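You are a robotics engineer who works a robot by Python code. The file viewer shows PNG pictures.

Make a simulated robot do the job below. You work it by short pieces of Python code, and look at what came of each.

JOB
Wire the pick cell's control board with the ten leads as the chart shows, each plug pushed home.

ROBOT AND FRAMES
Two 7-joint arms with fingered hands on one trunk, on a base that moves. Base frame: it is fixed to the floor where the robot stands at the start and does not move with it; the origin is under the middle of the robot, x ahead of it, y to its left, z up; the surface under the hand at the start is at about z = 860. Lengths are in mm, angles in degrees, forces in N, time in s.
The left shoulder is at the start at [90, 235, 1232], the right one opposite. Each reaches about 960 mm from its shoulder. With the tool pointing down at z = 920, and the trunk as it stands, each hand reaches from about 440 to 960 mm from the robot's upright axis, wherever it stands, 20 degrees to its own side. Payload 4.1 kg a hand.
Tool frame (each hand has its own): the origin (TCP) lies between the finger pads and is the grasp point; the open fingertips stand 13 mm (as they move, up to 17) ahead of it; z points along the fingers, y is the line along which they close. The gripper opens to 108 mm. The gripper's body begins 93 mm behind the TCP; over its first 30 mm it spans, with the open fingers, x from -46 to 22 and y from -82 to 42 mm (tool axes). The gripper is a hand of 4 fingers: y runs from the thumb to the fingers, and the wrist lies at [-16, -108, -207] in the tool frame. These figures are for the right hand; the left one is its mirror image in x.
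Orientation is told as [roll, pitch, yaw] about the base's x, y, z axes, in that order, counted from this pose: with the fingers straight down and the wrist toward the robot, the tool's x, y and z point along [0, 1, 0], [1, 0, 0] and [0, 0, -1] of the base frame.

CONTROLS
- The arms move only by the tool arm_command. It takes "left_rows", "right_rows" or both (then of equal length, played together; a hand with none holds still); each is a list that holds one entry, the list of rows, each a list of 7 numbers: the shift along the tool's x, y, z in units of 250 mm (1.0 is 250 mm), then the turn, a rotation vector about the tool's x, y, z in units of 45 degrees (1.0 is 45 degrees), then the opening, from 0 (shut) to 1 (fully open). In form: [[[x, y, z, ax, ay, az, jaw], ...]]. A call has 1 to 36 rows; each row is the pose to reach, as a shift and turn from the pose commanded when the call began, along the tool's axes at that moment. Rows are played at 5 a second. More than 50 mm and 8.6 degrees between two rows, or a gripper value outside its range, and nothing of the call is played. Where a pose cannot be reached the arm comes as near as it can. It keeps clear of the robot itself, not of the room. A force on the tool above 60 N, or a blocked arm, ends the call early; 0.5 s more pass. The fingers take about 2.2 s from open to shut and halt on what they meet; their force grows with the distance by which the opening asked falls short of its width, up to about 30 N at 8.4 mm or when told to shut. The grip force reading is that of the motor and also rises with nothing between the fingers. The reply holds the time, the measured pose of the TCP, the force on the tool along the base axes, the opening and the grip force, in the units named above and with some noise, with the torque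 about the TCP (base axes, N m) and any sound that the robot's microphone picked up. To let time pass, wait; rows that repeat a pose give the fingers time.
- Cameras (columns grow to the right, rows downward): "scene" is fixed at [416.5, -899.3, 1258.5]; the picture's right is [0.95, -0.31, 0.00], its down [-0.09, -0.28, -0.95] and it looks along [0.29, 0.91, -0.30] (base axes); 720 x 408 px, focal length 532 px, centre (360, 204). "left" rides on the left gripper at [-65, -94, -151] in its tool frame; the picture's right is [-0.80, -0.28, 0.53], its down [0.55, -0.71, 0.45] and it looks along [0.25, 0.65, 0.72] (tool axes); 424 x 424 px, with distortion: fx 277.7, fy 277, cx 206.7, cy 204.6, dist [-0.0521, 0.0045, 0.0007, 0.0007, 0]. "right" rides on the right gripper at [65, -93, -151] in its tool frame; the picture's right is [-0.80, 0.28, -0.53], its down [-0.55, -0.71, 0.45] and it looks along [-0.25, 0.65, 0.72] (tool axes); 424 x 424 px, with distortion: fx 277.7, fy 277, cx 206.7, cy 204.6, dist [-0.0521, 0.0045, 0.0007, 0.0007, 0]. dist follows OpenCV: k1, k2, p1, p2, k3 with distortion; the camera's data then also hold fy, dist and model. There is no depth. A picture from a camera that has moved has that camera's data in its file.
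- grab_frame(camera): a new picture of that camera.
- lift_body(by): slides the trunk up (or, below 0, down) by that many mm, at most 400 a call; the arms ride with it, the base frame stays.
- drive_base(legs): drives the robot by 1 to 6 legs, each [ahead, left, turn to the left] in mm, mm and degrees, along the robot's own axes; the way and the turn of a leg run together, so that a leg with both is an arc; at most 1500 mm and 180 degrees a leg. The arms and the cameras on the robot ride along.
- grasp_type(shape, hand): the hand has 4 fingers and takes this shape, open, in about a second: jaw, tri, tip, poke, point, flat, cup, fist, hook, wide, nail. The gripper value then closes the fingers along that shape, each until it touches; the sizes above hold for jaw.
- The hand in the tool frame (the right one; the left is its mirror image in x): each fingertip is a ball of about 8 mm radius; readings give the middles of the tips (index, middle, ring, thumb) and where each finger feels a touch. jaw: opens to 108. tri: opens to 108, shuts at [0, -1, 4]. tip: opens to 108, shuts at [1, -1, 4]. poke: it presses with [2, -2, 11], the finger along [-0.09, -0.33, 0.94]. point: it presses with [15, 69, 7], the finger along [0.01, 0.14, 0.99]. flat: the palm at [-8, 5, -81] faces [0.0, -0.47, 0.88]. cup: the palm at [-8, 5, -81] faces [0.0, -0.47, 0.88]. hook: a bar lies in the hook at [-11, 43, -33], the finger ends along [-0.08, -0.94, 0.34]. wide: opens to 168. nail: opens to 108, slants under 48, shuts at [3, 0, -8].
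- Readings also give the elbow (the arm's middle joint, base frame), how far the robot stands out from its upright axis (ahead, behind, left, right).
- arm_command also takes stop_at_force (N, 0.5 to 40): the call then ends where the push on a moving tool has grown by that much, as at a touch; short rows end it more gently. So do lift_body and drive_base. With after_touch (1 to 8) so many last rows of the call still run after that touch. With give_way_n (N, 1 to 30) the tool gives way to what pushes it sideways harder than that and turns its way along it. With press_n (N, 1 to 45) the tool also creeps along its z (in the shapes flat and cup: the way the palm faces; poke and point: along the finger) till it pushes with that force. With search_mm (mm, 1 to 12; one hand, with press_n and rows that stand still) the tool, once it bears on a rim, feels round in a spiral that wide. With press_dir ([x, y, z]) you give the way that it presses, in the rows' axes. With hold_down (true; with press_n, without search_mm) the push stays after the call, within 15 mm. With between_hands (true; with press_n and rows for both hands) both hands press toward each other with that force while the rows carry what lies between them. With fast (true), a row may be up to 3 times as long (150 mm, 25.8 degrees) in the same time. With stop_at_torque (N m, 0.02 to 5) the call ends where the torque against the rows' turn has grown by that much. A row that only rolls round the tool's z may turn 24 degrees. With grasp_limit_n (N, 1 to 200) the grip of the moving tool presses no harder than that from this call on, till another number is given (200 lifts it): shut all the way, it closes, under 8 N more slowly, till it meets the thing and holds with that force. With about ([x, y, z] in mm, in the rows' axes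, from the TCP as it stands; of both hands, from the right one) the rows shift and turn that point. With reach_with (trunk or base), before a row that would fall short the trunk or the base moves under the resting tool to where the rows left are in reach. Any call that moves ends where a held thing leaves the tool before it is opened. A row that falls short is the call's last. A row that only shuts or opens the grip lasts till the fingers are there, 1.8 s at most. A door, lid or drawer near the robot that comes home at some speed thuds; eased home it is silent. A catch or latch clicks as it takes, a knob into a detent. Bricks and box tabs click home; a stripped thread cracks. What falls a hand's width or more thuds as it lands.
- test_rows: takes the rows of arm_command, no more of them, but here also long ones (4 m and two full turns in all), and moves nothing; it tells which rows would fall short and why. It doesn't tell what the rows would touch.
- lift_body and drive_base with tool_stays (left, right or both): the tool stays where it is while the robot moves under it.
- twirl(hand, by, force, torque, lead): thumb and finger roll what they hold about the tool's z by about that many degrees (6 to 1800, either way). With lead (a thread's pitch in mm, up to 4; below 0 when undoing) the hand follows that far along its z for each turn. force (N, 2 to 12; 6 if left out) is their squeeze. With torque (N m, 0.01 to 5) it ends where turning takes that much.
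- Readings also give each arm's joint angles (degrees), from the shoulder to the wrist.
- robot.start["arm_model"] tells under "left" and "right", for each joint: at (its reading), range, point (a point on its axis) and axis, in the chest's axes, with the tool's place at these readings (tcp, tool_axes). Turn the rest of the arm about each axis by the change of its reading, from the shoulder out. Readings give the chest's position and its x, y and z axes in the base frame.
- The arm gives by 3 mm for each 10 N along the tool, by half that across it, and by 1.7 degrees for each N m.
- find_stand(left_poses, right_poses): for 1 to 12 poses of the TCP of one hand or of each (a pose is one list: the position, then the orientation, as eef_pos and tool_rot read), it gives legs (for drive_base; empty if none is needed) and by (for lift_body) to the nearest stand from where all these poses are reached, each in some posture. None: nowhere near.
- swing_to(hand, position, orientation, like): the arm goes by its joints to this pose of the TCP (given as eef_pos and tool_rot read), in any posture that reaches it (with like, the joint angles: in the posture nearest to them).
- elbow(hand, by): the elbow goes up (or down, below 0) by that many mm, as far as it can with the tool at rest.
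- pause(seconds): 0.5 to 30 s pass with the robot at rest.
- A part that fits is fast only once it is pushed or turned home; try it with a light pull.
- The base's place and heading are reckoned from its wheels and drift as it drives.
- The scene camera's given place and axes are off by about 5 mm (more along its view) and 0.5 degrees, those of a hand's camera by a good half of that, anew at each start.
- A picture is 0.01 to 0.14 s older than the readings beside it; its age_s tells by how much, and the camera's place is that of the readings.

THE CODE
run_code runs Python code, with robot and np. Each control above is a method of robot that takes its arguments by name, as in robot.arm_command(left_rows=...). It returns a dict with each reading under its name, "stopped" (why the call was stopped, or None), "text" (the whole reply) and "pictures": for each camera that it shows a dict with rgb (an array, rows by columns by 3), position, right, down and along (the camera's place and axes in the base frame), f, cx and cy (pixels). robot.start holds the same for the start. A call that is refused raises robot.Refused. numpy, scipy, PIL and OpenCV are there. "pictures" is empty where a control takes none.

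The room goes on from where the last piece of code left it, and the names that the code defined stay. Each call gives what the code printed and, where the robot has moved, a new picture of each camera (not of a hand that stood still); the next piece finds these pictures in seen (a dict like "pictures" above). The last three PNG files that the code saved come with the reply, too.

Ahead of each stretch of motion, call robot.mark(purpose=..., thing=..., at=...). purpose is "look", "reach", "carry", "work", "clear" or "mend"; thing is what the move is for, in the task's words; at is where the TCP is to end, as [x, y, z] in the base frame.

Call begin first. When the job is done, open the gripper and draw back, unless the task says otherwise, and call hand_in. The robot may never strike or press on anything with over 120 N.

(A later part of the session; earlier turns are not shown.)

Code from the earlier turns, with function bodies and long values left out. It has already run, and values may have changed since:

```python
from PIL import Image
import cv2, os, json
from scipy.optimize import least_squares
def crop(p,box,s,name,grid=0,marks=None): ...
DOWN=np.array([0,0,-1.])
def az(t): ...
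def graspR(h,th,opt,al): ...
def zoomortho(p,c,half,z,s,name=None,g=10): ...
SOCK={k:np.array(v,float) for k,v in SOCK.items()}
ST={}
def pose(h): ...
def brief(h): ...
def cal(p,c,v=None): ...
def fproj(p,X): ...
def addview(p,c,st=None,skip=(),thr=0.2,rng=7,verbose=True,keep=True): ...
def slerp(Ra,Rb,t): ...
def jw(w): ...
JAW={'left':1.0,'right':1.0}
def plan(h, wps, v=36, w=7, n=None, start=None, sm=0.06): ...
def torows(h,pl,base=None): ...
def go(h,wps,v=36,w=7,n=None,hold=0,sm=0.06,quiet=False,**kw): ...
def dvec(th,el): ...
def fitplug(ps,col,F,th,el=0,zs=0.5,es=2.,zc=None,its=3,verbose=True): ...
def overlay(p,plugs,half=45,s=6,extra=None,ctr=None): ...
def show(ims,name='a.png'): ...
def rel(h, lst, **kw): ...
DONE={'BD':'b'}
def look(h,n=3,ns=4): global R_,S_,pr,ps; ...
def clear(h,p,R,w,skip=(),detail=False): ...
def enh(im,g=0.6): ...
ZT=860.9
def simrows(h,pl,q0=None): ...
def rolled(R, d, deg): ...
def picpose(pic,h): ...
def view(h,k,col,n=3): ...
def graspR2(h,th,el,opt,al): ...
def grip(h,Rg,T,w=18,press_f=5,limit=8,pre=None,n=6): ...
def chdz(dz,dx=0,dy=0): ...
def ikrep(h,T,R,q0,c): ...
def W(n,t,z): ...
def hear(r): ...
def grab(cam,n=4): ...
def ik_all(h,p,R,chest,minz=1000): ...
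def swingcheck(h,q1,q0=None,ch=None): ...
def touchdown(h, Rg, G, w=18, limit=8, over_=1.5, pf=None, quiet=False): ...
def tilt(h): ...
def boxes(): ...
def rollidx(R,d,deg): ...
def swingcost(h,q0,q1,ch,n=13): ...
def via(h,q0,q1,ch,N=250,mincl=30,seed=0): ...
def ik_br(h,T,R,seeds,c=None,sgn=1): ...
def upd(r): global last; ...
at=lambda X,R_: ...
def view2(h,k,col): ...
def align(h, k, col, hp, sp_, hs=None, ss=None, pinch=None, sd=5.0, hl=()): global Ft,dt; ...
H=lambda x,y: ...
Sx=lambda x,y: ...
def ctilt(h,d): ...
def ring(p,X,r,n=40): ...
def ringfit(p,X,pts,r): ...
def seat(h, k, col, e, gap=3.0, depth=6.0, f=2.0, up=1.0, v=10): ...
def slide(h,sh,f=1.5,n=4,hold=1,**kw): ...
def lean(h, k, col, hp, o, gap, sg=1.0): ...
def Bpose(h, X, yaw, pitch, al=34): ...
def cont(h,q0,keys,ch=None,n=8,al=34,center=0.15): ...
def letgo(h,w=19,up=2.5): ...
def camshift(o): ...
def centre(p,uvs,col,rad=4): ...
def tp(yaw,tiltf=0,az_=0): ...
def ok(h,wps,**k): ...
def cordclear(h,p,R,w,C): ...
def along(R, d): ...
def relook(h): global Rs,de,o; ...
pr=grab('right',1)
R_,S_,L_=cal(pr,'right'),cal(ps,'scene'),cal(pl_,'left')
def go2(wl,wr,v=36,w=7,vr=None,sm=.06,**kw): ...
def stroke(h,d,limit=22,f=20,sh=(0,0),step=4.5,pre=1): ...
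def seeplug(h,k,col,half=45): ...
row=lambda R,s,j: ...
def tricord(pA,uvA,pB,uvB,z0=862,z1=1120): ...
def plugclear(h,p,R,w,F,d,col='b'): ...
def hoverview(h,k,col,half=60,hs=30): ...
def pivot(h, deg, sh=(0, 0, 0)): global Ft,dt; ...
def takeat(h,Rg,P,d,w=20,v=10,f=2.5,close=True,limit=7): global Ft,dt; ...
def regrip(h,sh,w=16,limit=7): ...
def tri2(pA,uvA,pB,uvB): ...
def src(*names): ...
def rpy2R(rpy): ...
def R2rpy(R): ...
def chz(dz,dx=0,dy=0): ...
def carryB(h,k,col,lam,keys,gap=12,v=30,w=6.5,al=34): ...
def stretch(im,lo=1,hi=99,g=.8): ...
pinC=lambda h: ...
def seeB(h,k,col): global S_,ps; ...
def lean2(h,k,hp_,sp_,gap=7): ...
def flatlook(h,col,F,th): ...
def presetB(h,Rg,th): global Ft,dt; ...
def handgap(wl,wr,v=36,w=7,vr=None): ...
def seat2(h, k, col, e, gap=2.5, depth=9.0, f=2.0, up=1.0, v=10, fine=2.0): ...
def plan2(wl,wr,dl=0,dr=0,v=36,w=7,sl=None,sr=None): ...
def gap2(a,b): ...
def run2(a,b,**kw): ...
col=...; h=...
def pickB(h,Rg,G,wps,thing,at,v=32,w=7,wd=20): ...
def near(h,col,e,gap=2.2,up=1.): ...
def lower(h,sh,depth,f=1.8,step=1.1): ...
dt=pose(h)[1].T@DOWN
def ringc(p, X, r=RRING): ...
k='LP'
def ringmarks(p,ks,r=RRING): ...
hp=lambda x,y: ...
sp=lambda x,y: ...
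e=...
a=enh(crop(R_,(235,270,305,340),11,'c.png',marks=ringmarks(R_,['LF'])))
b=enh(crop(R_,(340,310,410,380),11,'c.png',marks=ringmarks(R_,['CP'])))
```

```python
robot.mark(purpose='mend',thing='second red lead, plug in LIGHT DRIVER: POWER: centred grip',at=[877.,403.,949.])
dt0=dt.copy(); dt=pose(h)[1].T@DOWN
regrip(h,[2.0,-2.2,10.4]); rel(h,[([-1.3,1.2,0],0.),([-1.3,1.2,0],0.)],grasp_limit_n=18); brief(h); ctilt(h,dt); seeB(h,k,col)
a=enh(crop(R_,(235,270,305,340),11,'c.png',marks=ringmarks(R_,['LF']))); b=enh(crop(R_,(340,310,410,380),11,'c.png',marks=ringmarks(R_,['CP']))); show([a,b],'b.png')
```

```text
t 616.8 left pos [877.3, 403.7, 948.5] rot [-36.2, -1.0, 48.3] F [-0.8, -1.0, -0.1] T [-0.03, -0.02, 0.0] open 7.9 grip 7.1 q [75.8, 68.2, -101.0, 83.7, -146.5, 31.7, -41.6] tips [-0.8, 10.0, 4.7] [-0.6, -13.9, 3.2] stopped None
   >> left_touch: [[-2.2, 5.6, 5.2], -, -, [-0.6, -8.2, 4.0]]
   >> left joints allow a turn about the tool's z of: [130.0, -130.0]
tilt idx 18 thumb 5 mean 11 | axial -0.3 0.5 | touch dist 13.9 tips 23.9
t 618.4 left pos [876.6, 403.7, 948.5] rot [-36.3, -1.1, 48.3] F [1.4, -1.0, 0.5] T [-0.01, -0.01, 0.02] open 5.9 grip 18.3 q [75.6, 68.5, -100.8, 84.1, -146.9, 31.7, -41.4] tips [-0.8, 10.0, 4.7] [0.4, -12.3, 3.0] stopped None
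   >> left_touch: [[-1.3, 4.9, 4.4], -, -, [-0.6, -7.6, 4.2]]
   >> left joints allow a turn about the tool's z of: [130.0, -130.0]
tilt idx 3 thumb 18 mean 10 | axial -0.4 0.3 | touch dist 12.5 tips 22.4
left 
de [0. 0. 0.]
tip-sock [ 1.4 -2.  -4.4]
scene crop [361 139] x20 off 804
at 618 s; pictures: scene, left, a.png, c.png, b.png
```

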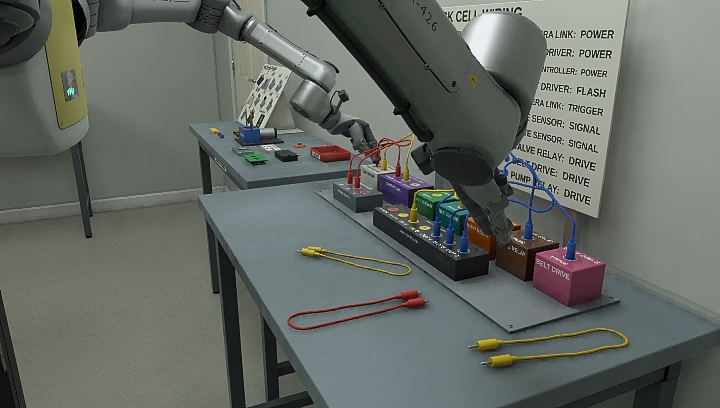

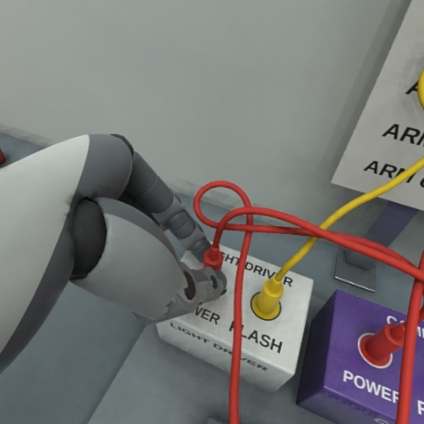

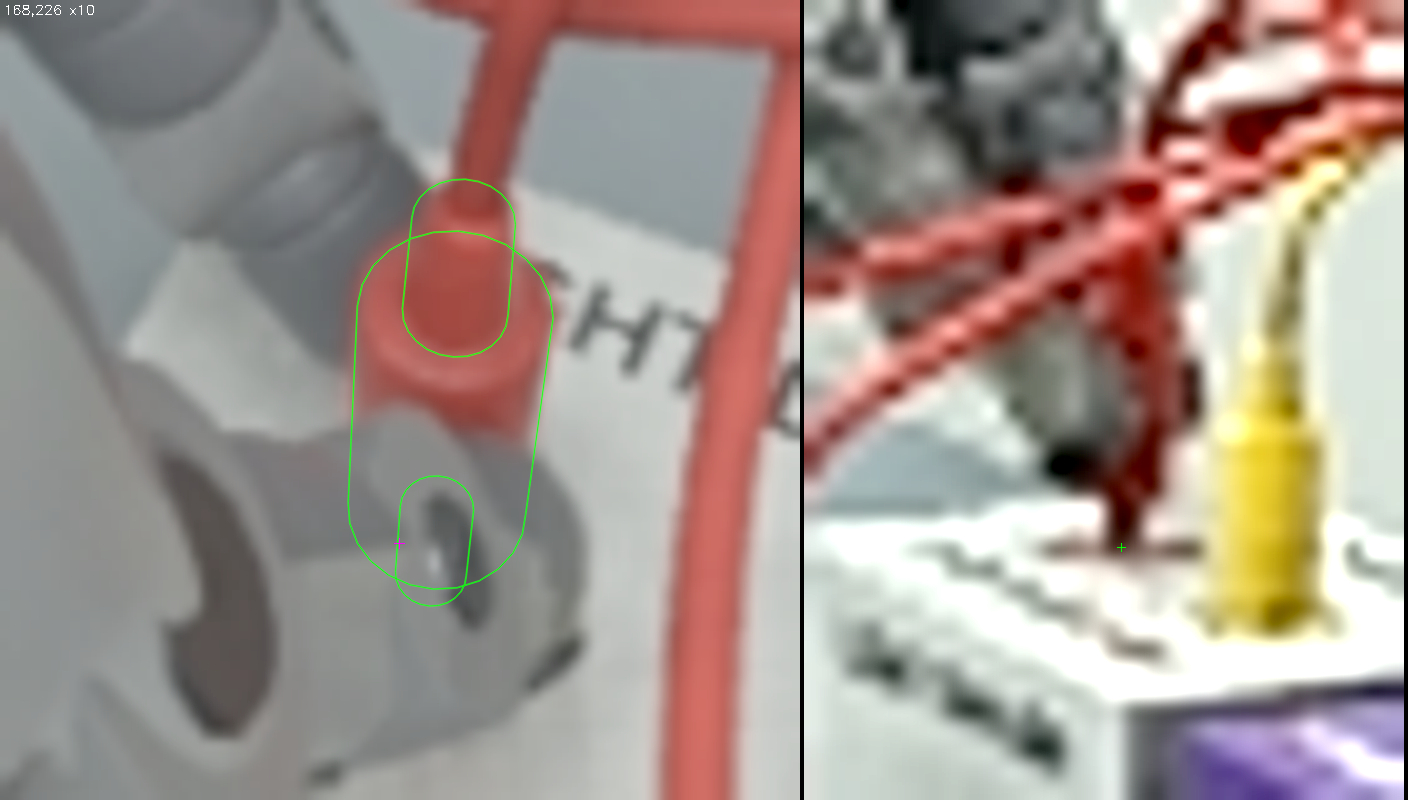

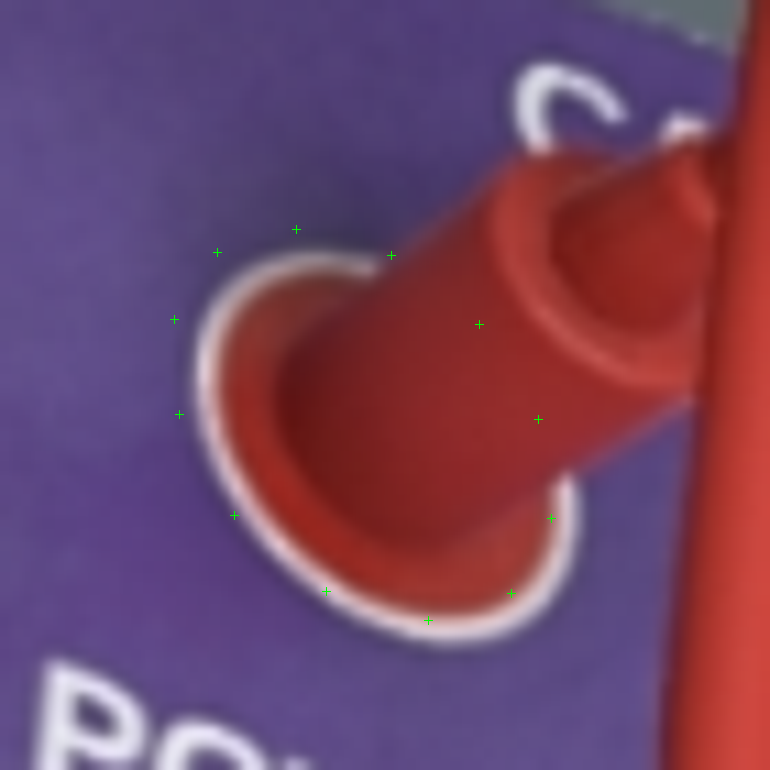

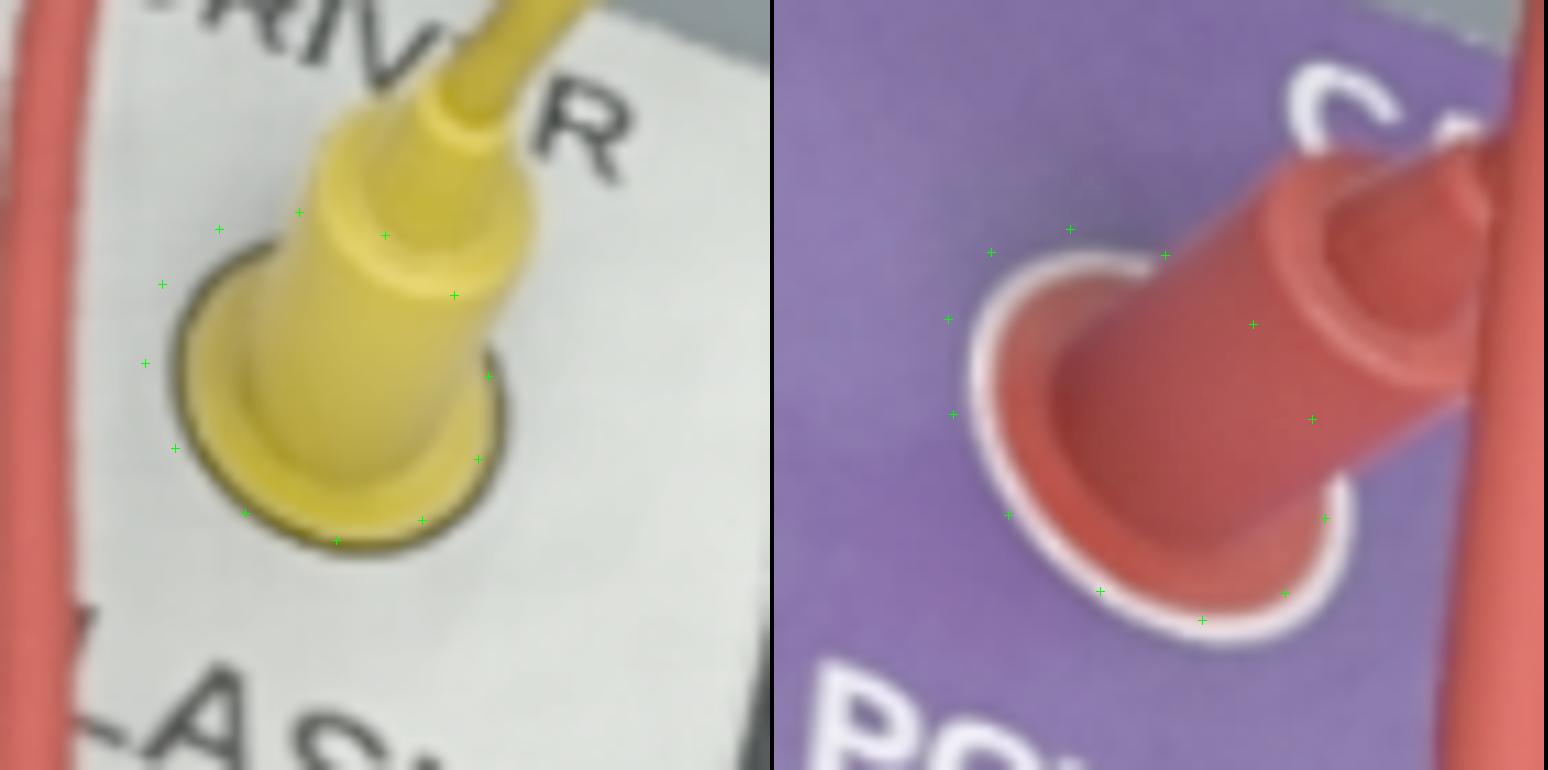

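```python
rel(h,[([0,0,0],jw(16)),([2.6,-2.3,1.5],jw(16)),([2.6,-2.3,1.5],jw(16))],grasp_limit_n=7); brief(h); seeB(h,k,col)
a=enh(crop(R_,(235,270,305,340),11,'c.png',marks=ringmarks(R_,['LF']))); b=enh(crop(R_,(340,310,410,380),11,'c.png',marks=ringmarks(R_,['CP']))); show([a,b],'b.png')
```

```text
t 620.3 left pos [878.5, 401.6, 951.5] rot [-36.2, -1.1, 48.3] F [-0.7, -0.7, -0.8] T [-0.02, 0.0, -0.04] open 17.4 grip 0.2 q [76.0, 68.2, -101.0, 83.9, -146.3, 31.8, -41.8] tips [-1.1, 16.0, 3.7] [0.9, -16.3, 2.7] stopped None
   >> left joints allow a turn about the tool's z of: [130.0, -130.0]
left 
de [0. 0. 0.]
tip-sock [ 3.1 -3.3 -2.4]
scene crop [361 139] x20 off 804
at 620 s; pictures: scene, left, a.png, c.png, b.png
```

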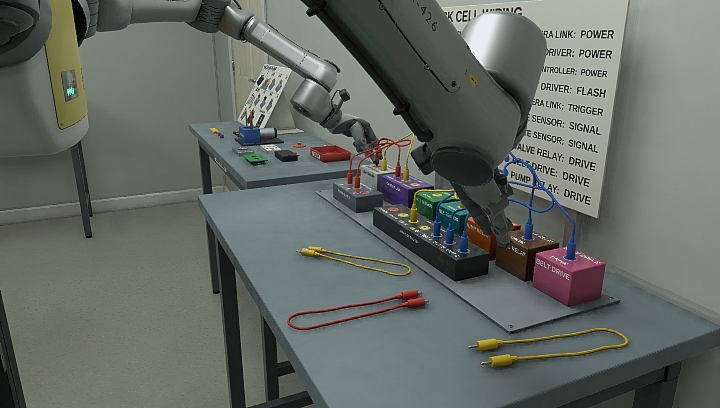

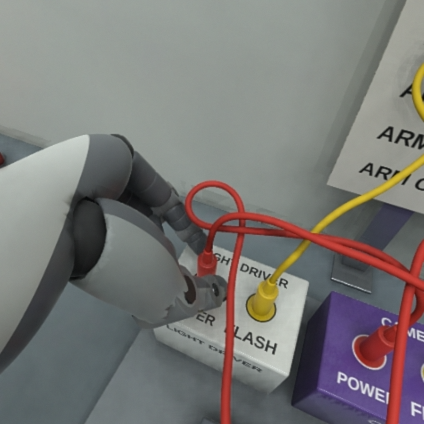

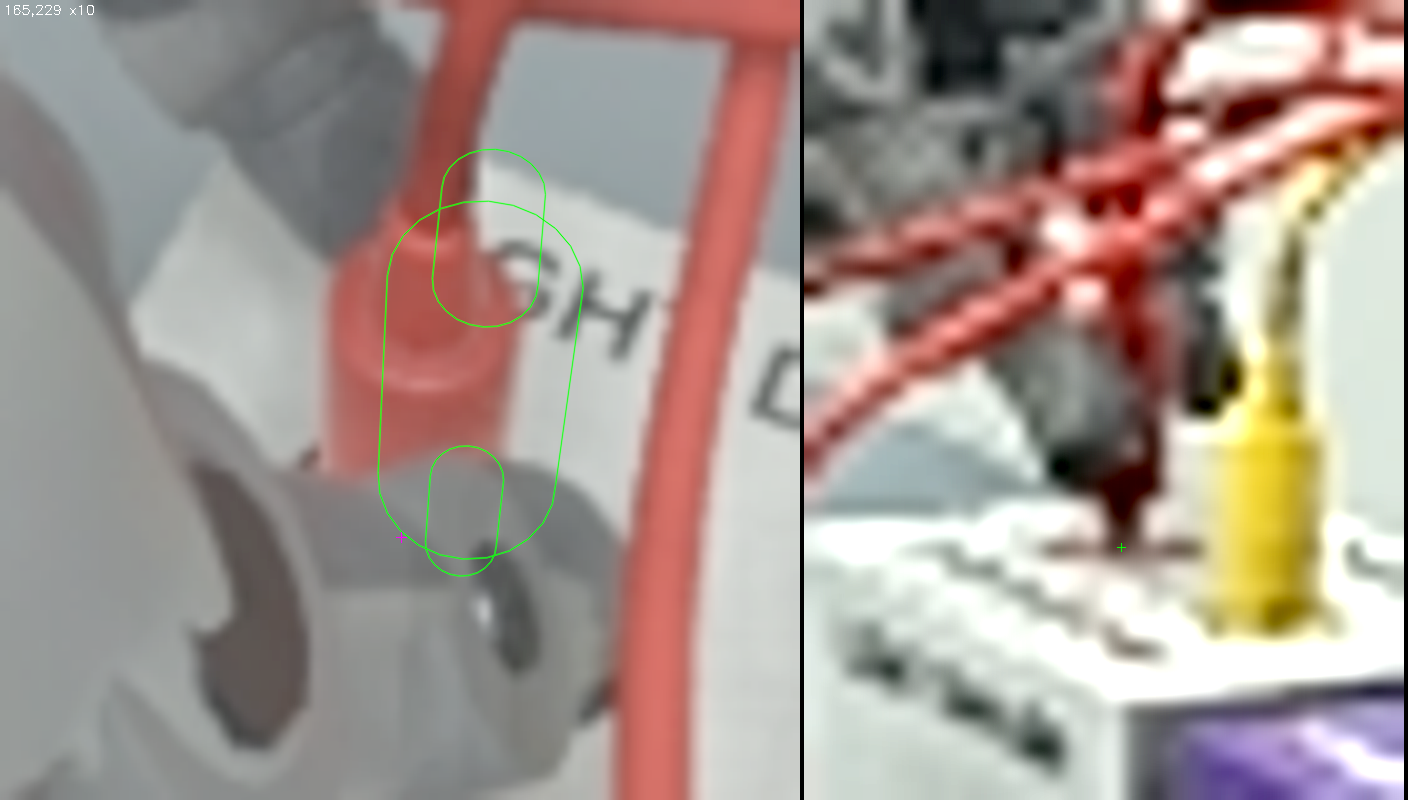

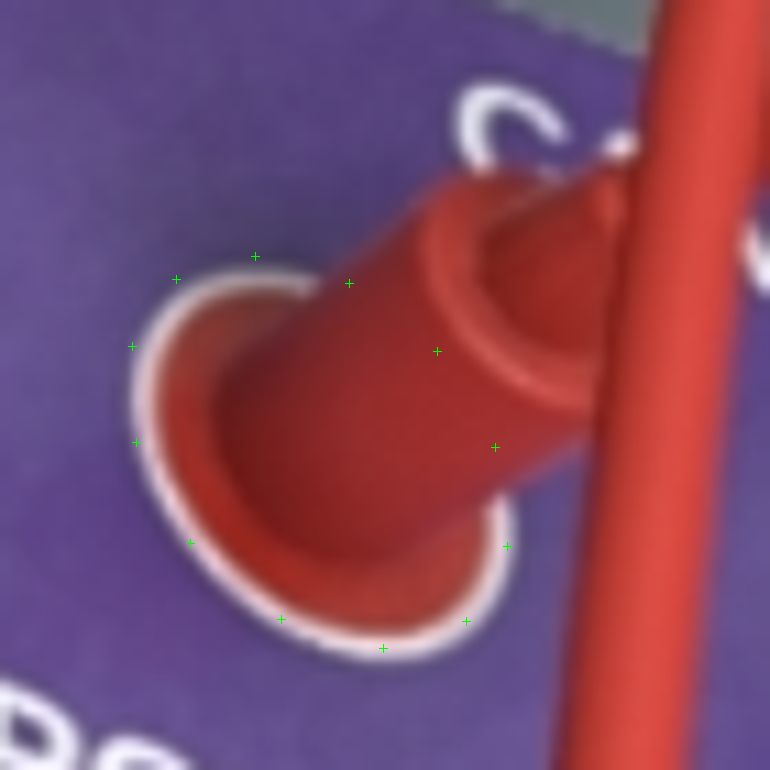

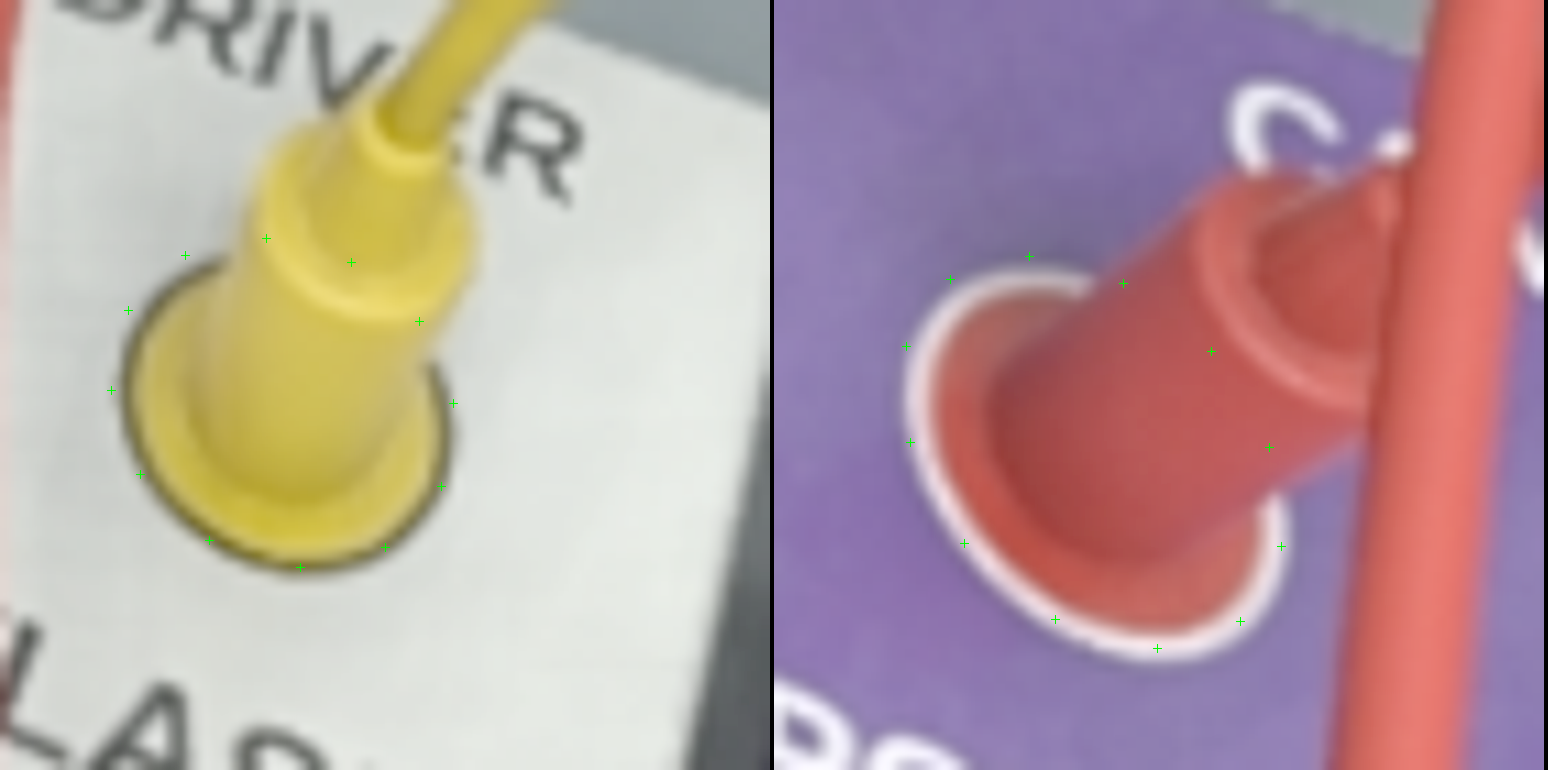

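```python
rel(h,[([-.4,.4,0],jw(16)),([-.4,.4,0],0.),([-.4,.4,0],0.)],grasp_limit_n=7); print(ST[h+'_ft_force']); tl=ctilt(h,dt)
robot.mark(purpose='work',thing='second red lead, plug into LIGHT DRIVER: POWER',at=[878.,402.,943.])
if tl is not None and tl<7: stroke(h,13,limit=18,f=17,sh=(0,0),step=4.4)
seeB(h,k,col)
```

```text
[-0.7, -1.3, 0.2]
tilt idx -10 thumb 5 mean -3 | axial -0.5 0.3 | touch dist 13.3 tips 23.9
   !! heard: snap
t 623.3 left pos [878.1, 400.8, 944.5] rot [-36.4, -1.1, 48.3] F [-1.6, -1.5, 9.8] T [-0.06, 0.0, -0.04] open 7.1 grip 18.0 q [74.8, 67.6, -100.4, 82.9, -147.2, 31.3, -41.3] tips [-2.1, 11.2, 3.7] [-0.8, -10.4, 3.0] stopped None
   >> left_touch: [[-0.3, 7.4, 2.9], -, -, [0.1, -6.2, 2.7]]
   >> left joints allow a turn about the tool's z of: [130.0, -120.0]
   >> heard: snap
moved [ 0.7 -1.7 -6.9]
tilt idx -27 thumb -12 mean -19 | axial 0.5 0.2 | touch dist 13.6 tips 21.7
left 
de [0. 0. 0.]
tip-sock [ 1.2 -4.3 -9.4]
scene crop [361 139] x20 off 804
at 623 s; pictures: scene, left, c.png, a.png
```

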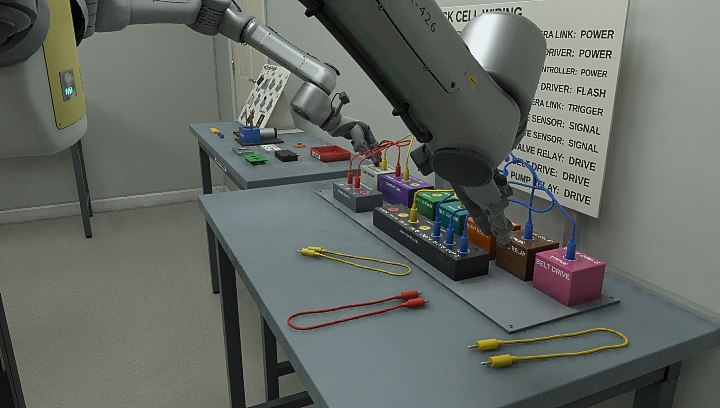

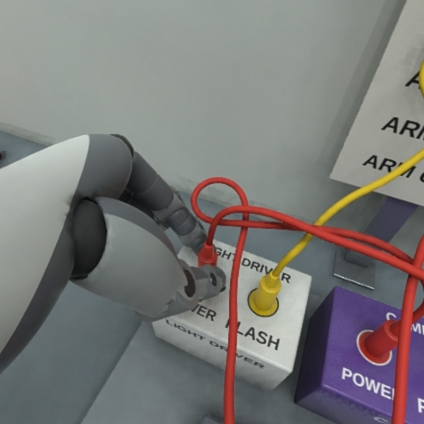

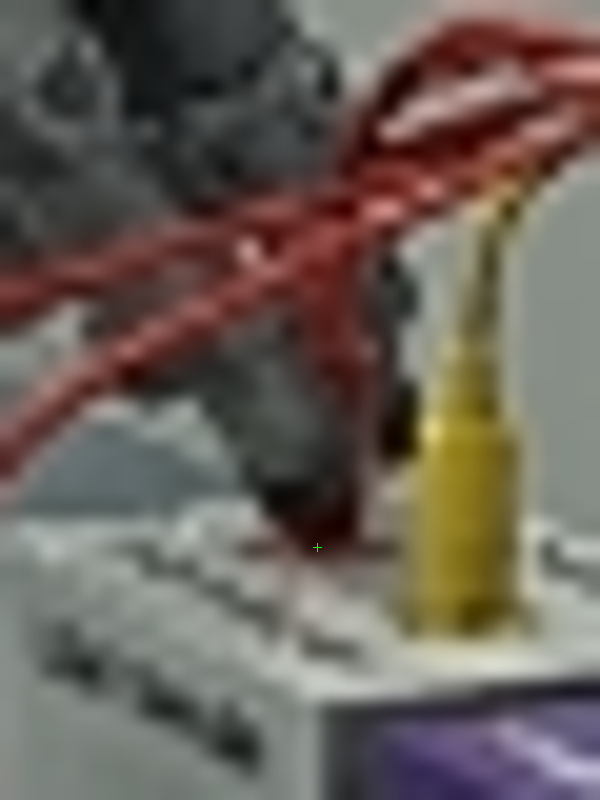

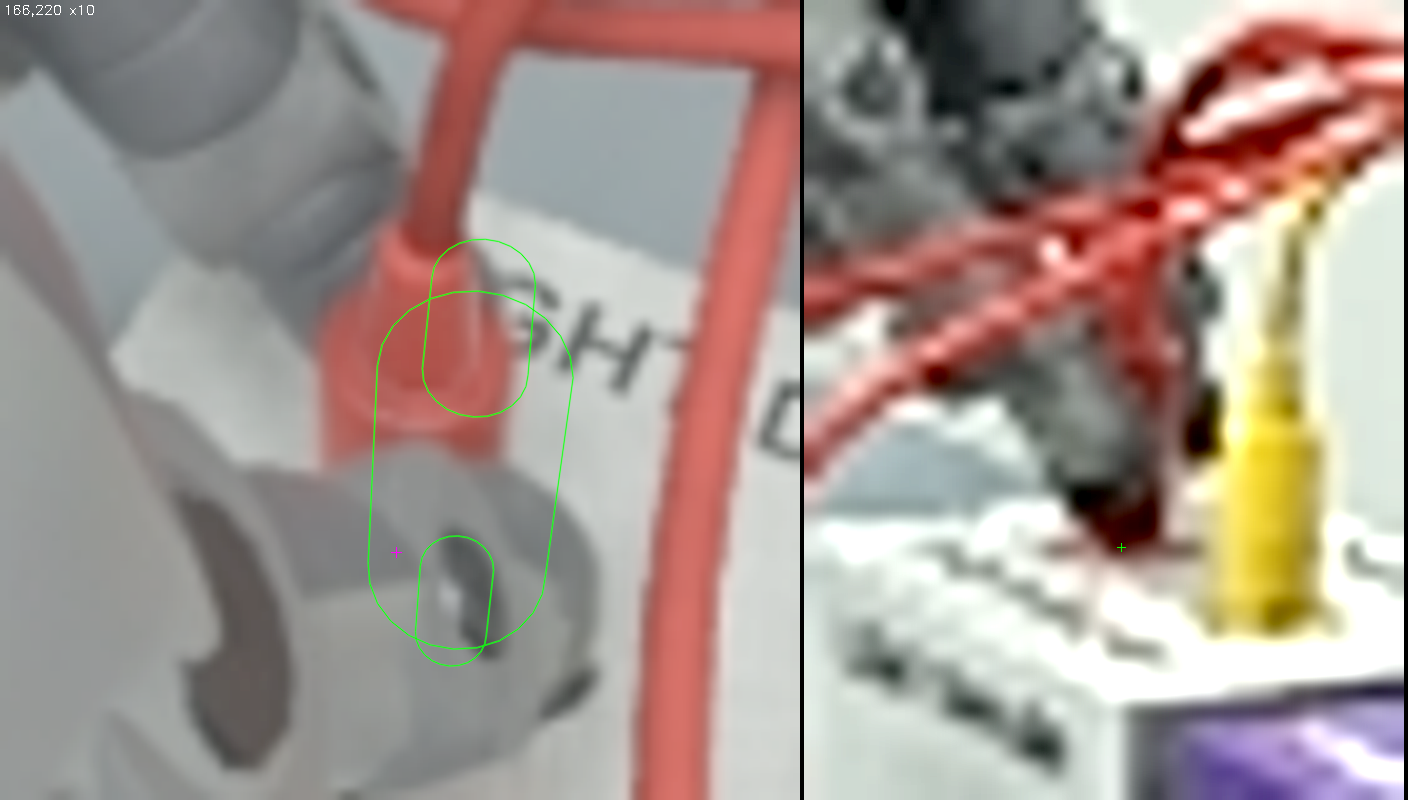

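```python
DONE['LP']='r'
prr=grab('right',6); RR_=cal(prr,'right'); orr=addview(prr,'right',keep=False,skip=DONE)
def camshift2(p,o_):
    ks=list(o_); return least_squares(lambda d:np.r_[(fproj(p,np.array([SOCK[a]-d for a in ks]))-np.array([o_[a] for a in ks])).ravel()/.3,d/2],np.zeros(3)).x if ks else np.zeros(3)
dR=camshift2(RR_,orr); print(dR); RsR=dict(RR_); RsR['position']=RR_['position']+dR
ps=grab('scene',8); S_=cal(ps,'scene')
Pn=[(np.array([597,28,867.2]),dvec(142,0),'y'),(np.array([611,38,867.2]),dvec(150,0),'y')]
show([enh(overlay(S_,Pn,half=20,s=20)),enh(overlay(RsR,Pn,half=20,s=20))])
Image.fromarray(enh(zoomortho(RsR,(680,-40),120,ZT+4,3.5,g=20))).save('b.png')
```

```text
right AP(-0.1,-2.7|0.19) AT(-0.2,-2.9|0.12) AIB(-0.1,-2.1|0.07)
[-0.5  0.5  0.9]
at 623 s; pictures: a.png, b.png
```

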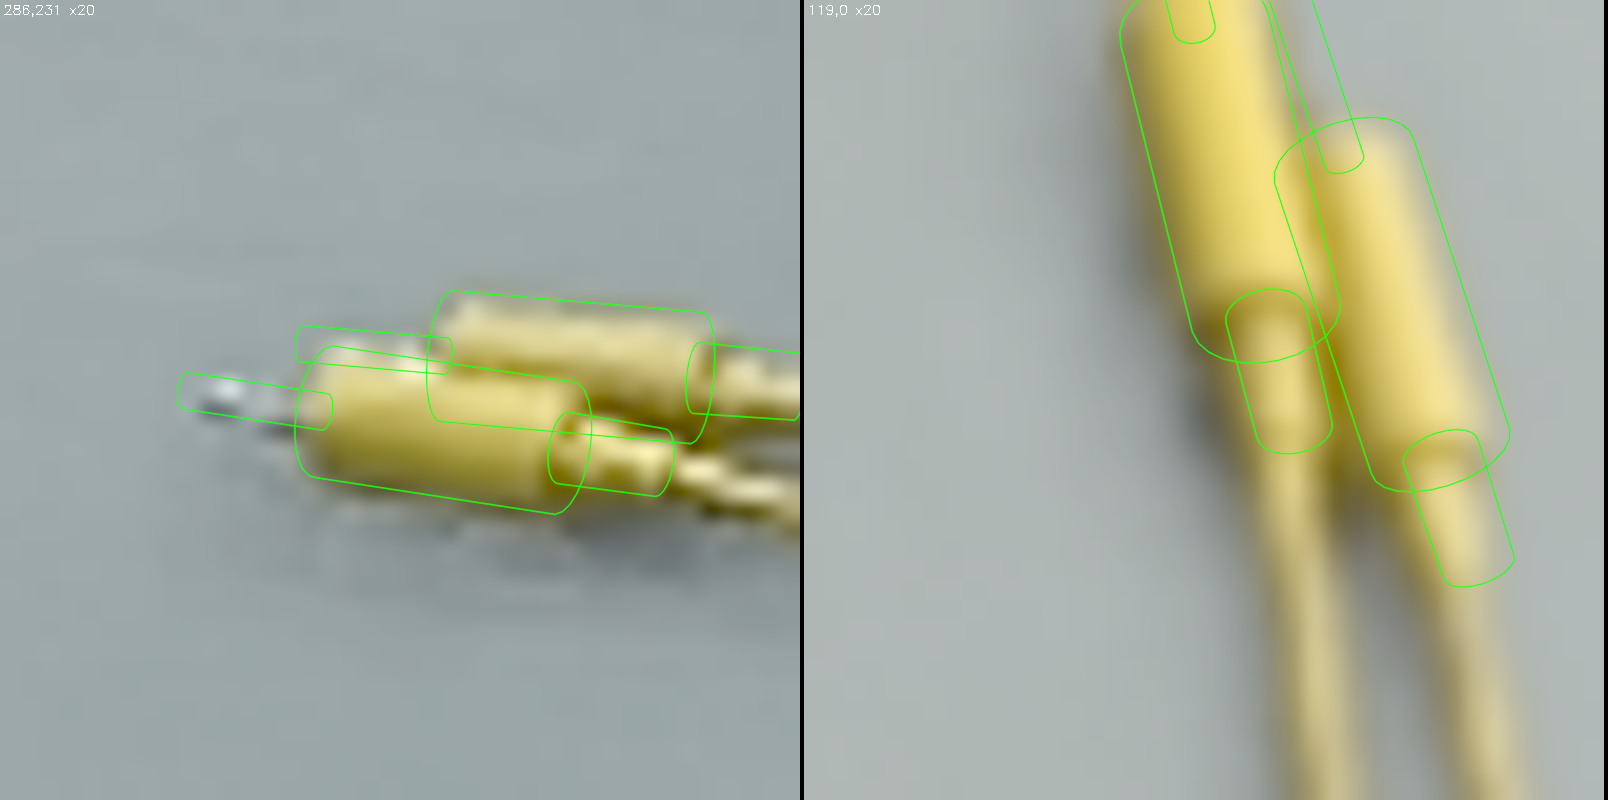

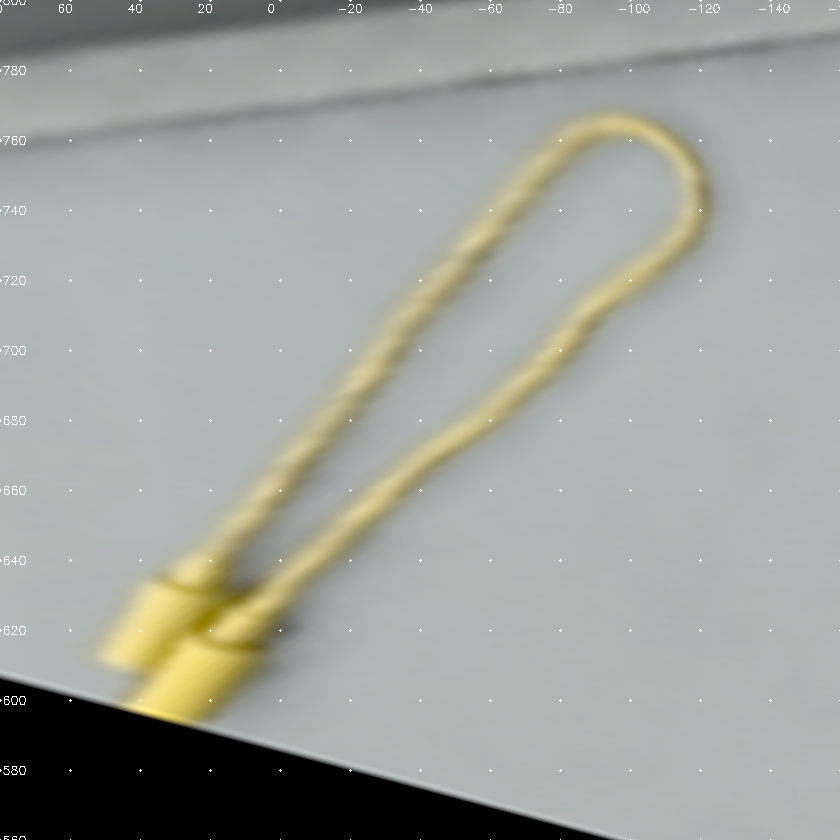

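```python
h='left'; col='y'
Fn,thn=np.array([597,28,867.2]),142.; Ff,thf=np.array([611,38,867.2]),150.
def thumbpose(Xt,yaw,al,w,z):
    # tool pose with the thumb tip's centre over Xt
    R=rolled(graspR('left',yaw,'B',al),az(yaw),2.); c=np.array([0,-(w/2+8.5),3.]); return np.array([Xt[0],Xt[1],z])-R@c,R
T1,R1=thumbpose([674,-28],135,52,42,871); T2,R2=thumbpose([607,-2],137,36,42,869)
G=Ff-15*az(thf); G[2]=868.5; pa,Ra=pose(h)
wps=[(pa+[0,0,8]-Ra[:,2]*50,Ra,jw(20)),(np.array([760,450,1030]),slerp(Ra,R1,.15),jw(25)),(np.array([660,230,1010]),slerp(Ra,R1,.6),jw(42)),(np.array([685,30,935]),slerp(Ra,R1,.97),jw(42)),(T1+[0,0,22],R1,jw(42))]
for yaw in (137,141,145):
    T,Rg=Bpose(h,G,yaw,0); print(yaw); ok(h,wps+[(T1,R1,None),(T2,R2,None),(T-[0,0,2],Rg,None)])
pl=plan(h,wps+[(T1,R1,None),(T2,R2,None)],start=(pa+[0,0,4],Ra,jw(20))); simrows(h,pl); print([clear(h,a,b,j*108,('table',),True)[:2] for a,b,j in pl[::2]]); print(T1,T2)
```

```text
137
25 rows: every row is in reach
141
25 rows: every row is in reach
145
26 rows: every row is in reach
sim: q [82, -9, -115, 35, -96, 113, -93] worst 5 minmarg 2 arm 86 maxstep 11 elbow [ 541.   64. 1199.]
[(2.3, 'plugLP'), (32.7, 'cordLP'), (84.9, 'cordPA'), (72.7, 'cordPA'), (54.9, 'cordPA'), (75.0, 'cordPB'), (95.3, 'cordPB'), (102.0, 'psu'), (77.6, 'ctrl'), (52.2, 'ctrl'), (42.9, 'ctrl'), (67.0, 'board')]
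[696.1  -8.5 874.4] [628.8  17.9 871.8]
at 623 s; pictures: scene
```

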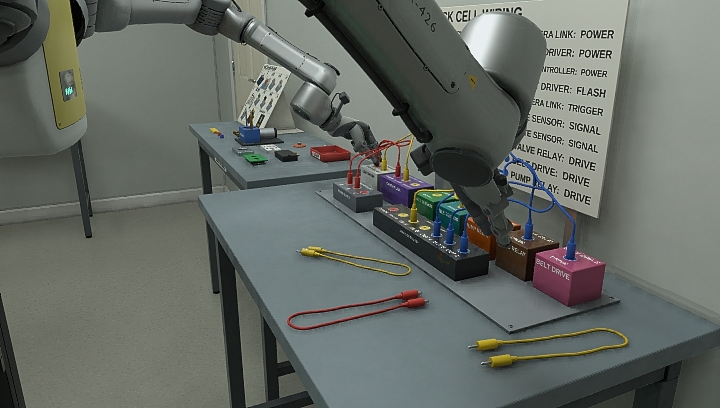

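```python
robot.mark(purpose='clear',thing='second red lead, plug in LIGHT DRIVER: POWER',at=[float(x) for x in wps[0][0]])
letgo(h,20,up=4.5)
robot.mark(purpose='reach',thing='third yellow lead, first plug',at=[float(x) for x in T1])
go(h,wps,grasp_limit_n=7); look(h)
p,R=picpose(pr,h); c=np.array(ST[h+'_fingertips']); tp_=[p+R@c[i] for i in (0,3)]; print(tp_)
im=zoomortho(R_,(660,0),80,ZT+3,5,g=10)
for X in tp_: cv2.circle(im,(int((80-X[1])*5),int((740-X[0])*5)),40,(0,255,0),1)
Image.fromarray(enh(im)).save('a.png')
```

```text
released [-0.2, 0.4, -0.3] None
t 630.2 left pos [697.5, -8.4, 897.3] rot [37.9, -2.2, 45.0] F [0.9, 0.7, 0.3] T [-0.03, 0.01, 0.0] open 40.7 grip 0.0 q [86.7, -3.6, -106.3, 41.1, -102.7, 105.7, -85.8] tips [-0.5, 27.4, 4.7] [2.4, -29.4, 2.6] stopped None
   >> left joints allow a turn about the tool's z of: [90.0, -20.0]
   err [1.4 0.1 0.9] ang 0.2
[array([714.8,  12.7, 894.9]), array([673.8, -26.8, 896.3])]
at 630 s; pictures: scene, left, a.png
```

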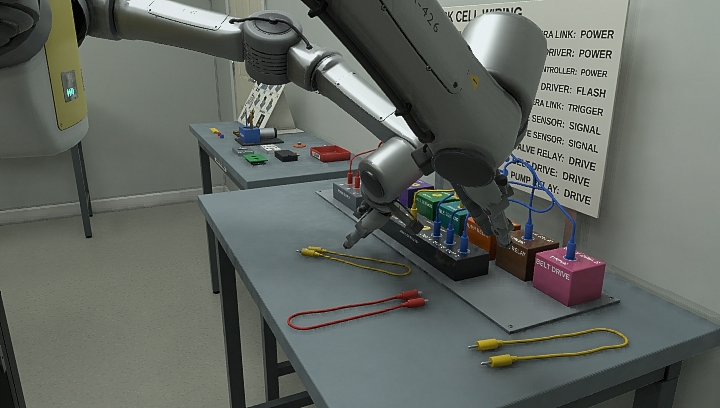

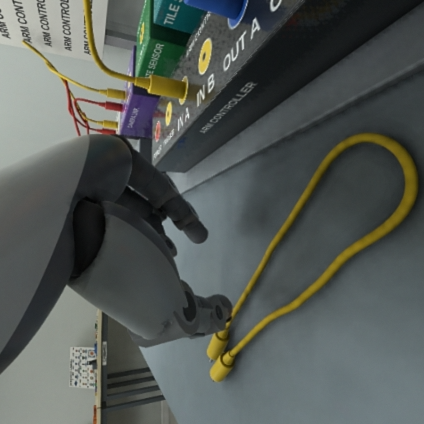

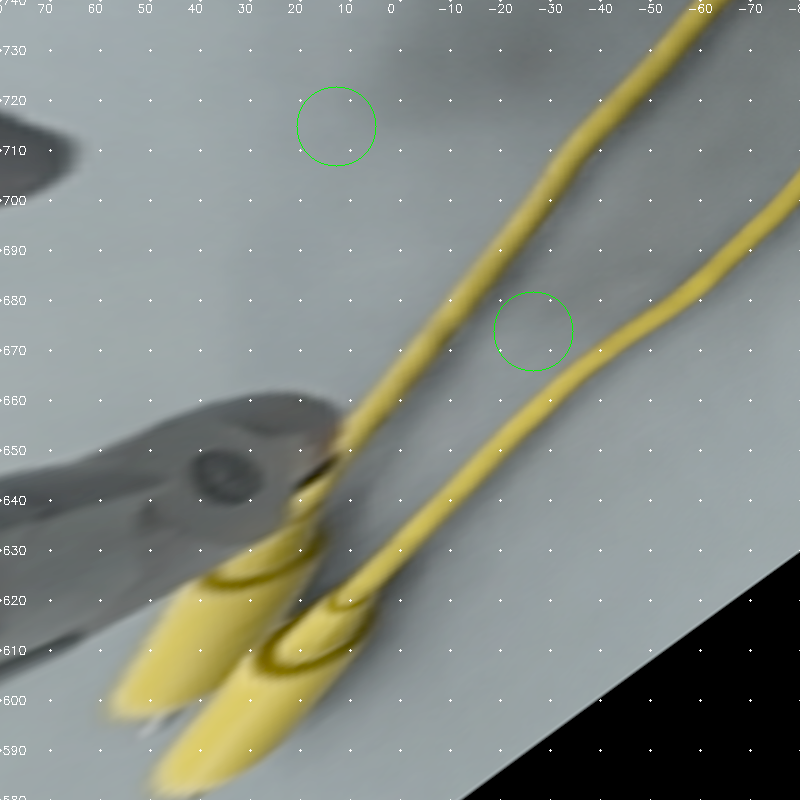

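```python
def thumbpose(Xt,yaw,al,z,roll=5.):
    R=rolled(graspR('left',yaw,'B',al),az(yaw),roll); c=np.array(ST['left_fingertips'][3]); return np.array([Xt[0],Xt[1],z])-R@c,R
pm,Rm=pose(h); off=pm-p
T1,R1=thumbpose([678,-23],135,52,870.5); T1+=off
go(h,[(T1+[0,0,7],R1,None)],v=14,w=3,quiet=True)
rel(h,[([0,0,-z],JAW[h]) for z in (2.5,4.5,6,7.5,9)],stop_at_force=1.8); print('down',pose(h)[0]-T1,ST[h+'_ft_force'],bool(ST['stopped']),ST[h+'_touch'])
p1,R1m=pose(h); zt=(p1+R1m@np.array(ST[h+'_fingertips'][3]))[2]; print('thumb z',zt)
Tm,Rm_=thumbpose([646,-16],136,46,zt-.5); T2,R2=thumbpose([607,-2],138,38,zt-1.5)
robot.mark(purpose='work',thing='third yellow lead, near plug pushed aside',at=[float(x) for x in T2])
pl=plan(h,[(Tm+off*[1,1,0],Rm_,None),(T2+off*[1,1,0],R2,None)],v=11,w=3)
upd(robot.arm_command(left_rows=[torows(h,pl)],press_n=1.2,press_dir=[float(a) for a in R1m.T@DOWN])); brief(h)
look(h); Image.fromarray(enh(zoomortho(S_,(630,0),80,ZT+5,5,g=10))).save('a.png')
```

```text
down [-0.9  0.8  0.5] [0.2, 0.6, 0.5] True [None, None, None, [-0.8, -32.3, 13.2]]
thumb z 870.4949409636654
t 635.0 left pos [629.8, 17.1, 873.3] rot [51.4, -4.9, 48.1] F [1.6, 0.2, 0.2] T [0.02, 0.0, 0.0] open 41.0 grip 0.0 q [81.1, -6.8, -109.2, 39.7, -101.9, 116.4, -86.1] tips [-0.5, 27.4, 4.7] [2.4, -29.4, 2.6] stopped None
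   >> left joints allow a turn about the tool's z of: [100.0, -10.0]
at 635 s; pictures: scene, left, a.png
```

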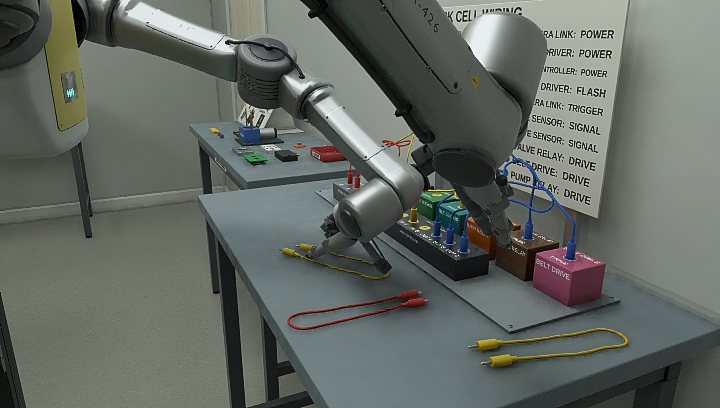

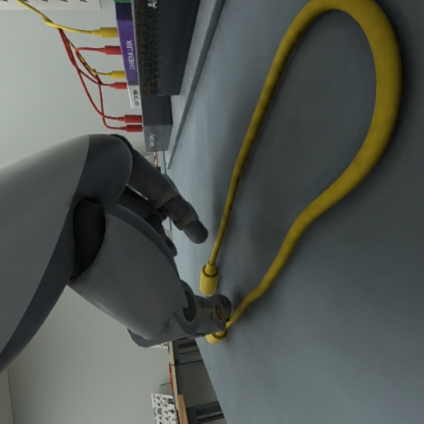

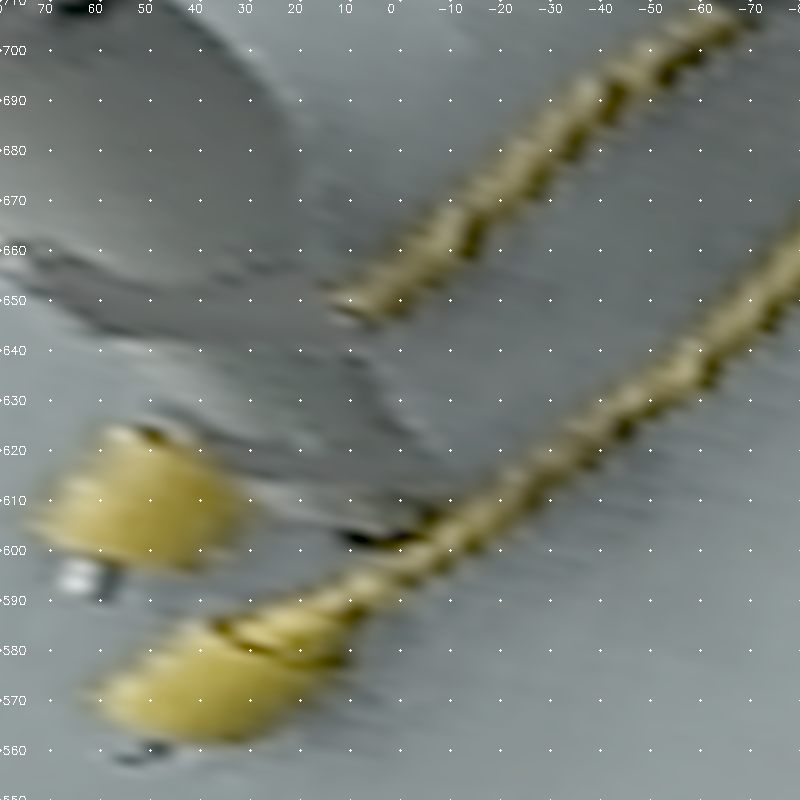

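```python
Ff,thf,_=fitplug([R_,S_],'y',[600,57,867.2],138)
G=Ff-15*az(thf); G[2]=868.5; T,Rg=Bpose(h,G,min(thf,140),0); pa,Ra=pose(h)
robot.mark(purpose='reach',thing='third yellow lead, first plug',at=[float(x) for x in T])
go(h,[(pa+[2,3,14],slerp(Ra,Rg,.4),jw(36)),(T+[0,0,18],Rg,jw(20))],v=20,w=4,grasp_limit_n=7); F,th=flatlook(h,col,Ff,thf)
```

```text
plug F [598.1  52.3 866.4] th 139.1 el 0.8 dr [-0.5 -1.7] rms 0.14
t 636.5 left pos [610.4, 40.6, 890.0] rot [56.1, -0.2, 49.0] F [0.0, 0.1, -0.6] T [0.02, -0.01, -0.03] open 19.4 grip 0.0 q [83.8, -1.9, -112.8, 48.2, -92.5, 115.7, -86.2] tips [0.1, 15.6, 4.0] [0.9, -19.5, 3.1] stopped None
   >> left joints allow a turn about the tool's z of: [100.0, -20.0]
   err [-1.1 -0.6  1.3] ang 0.2
plug F [599.4  50.1 867.8] th 139.2 el 0.9 dr [-0.5 -0.5] rms 0.09
plug F [599.2  50.7 867.5] th 139.1 el 0.7 dr [-0.4] rms 0.07
at 636 s; pictures: scene, left, a.png
```

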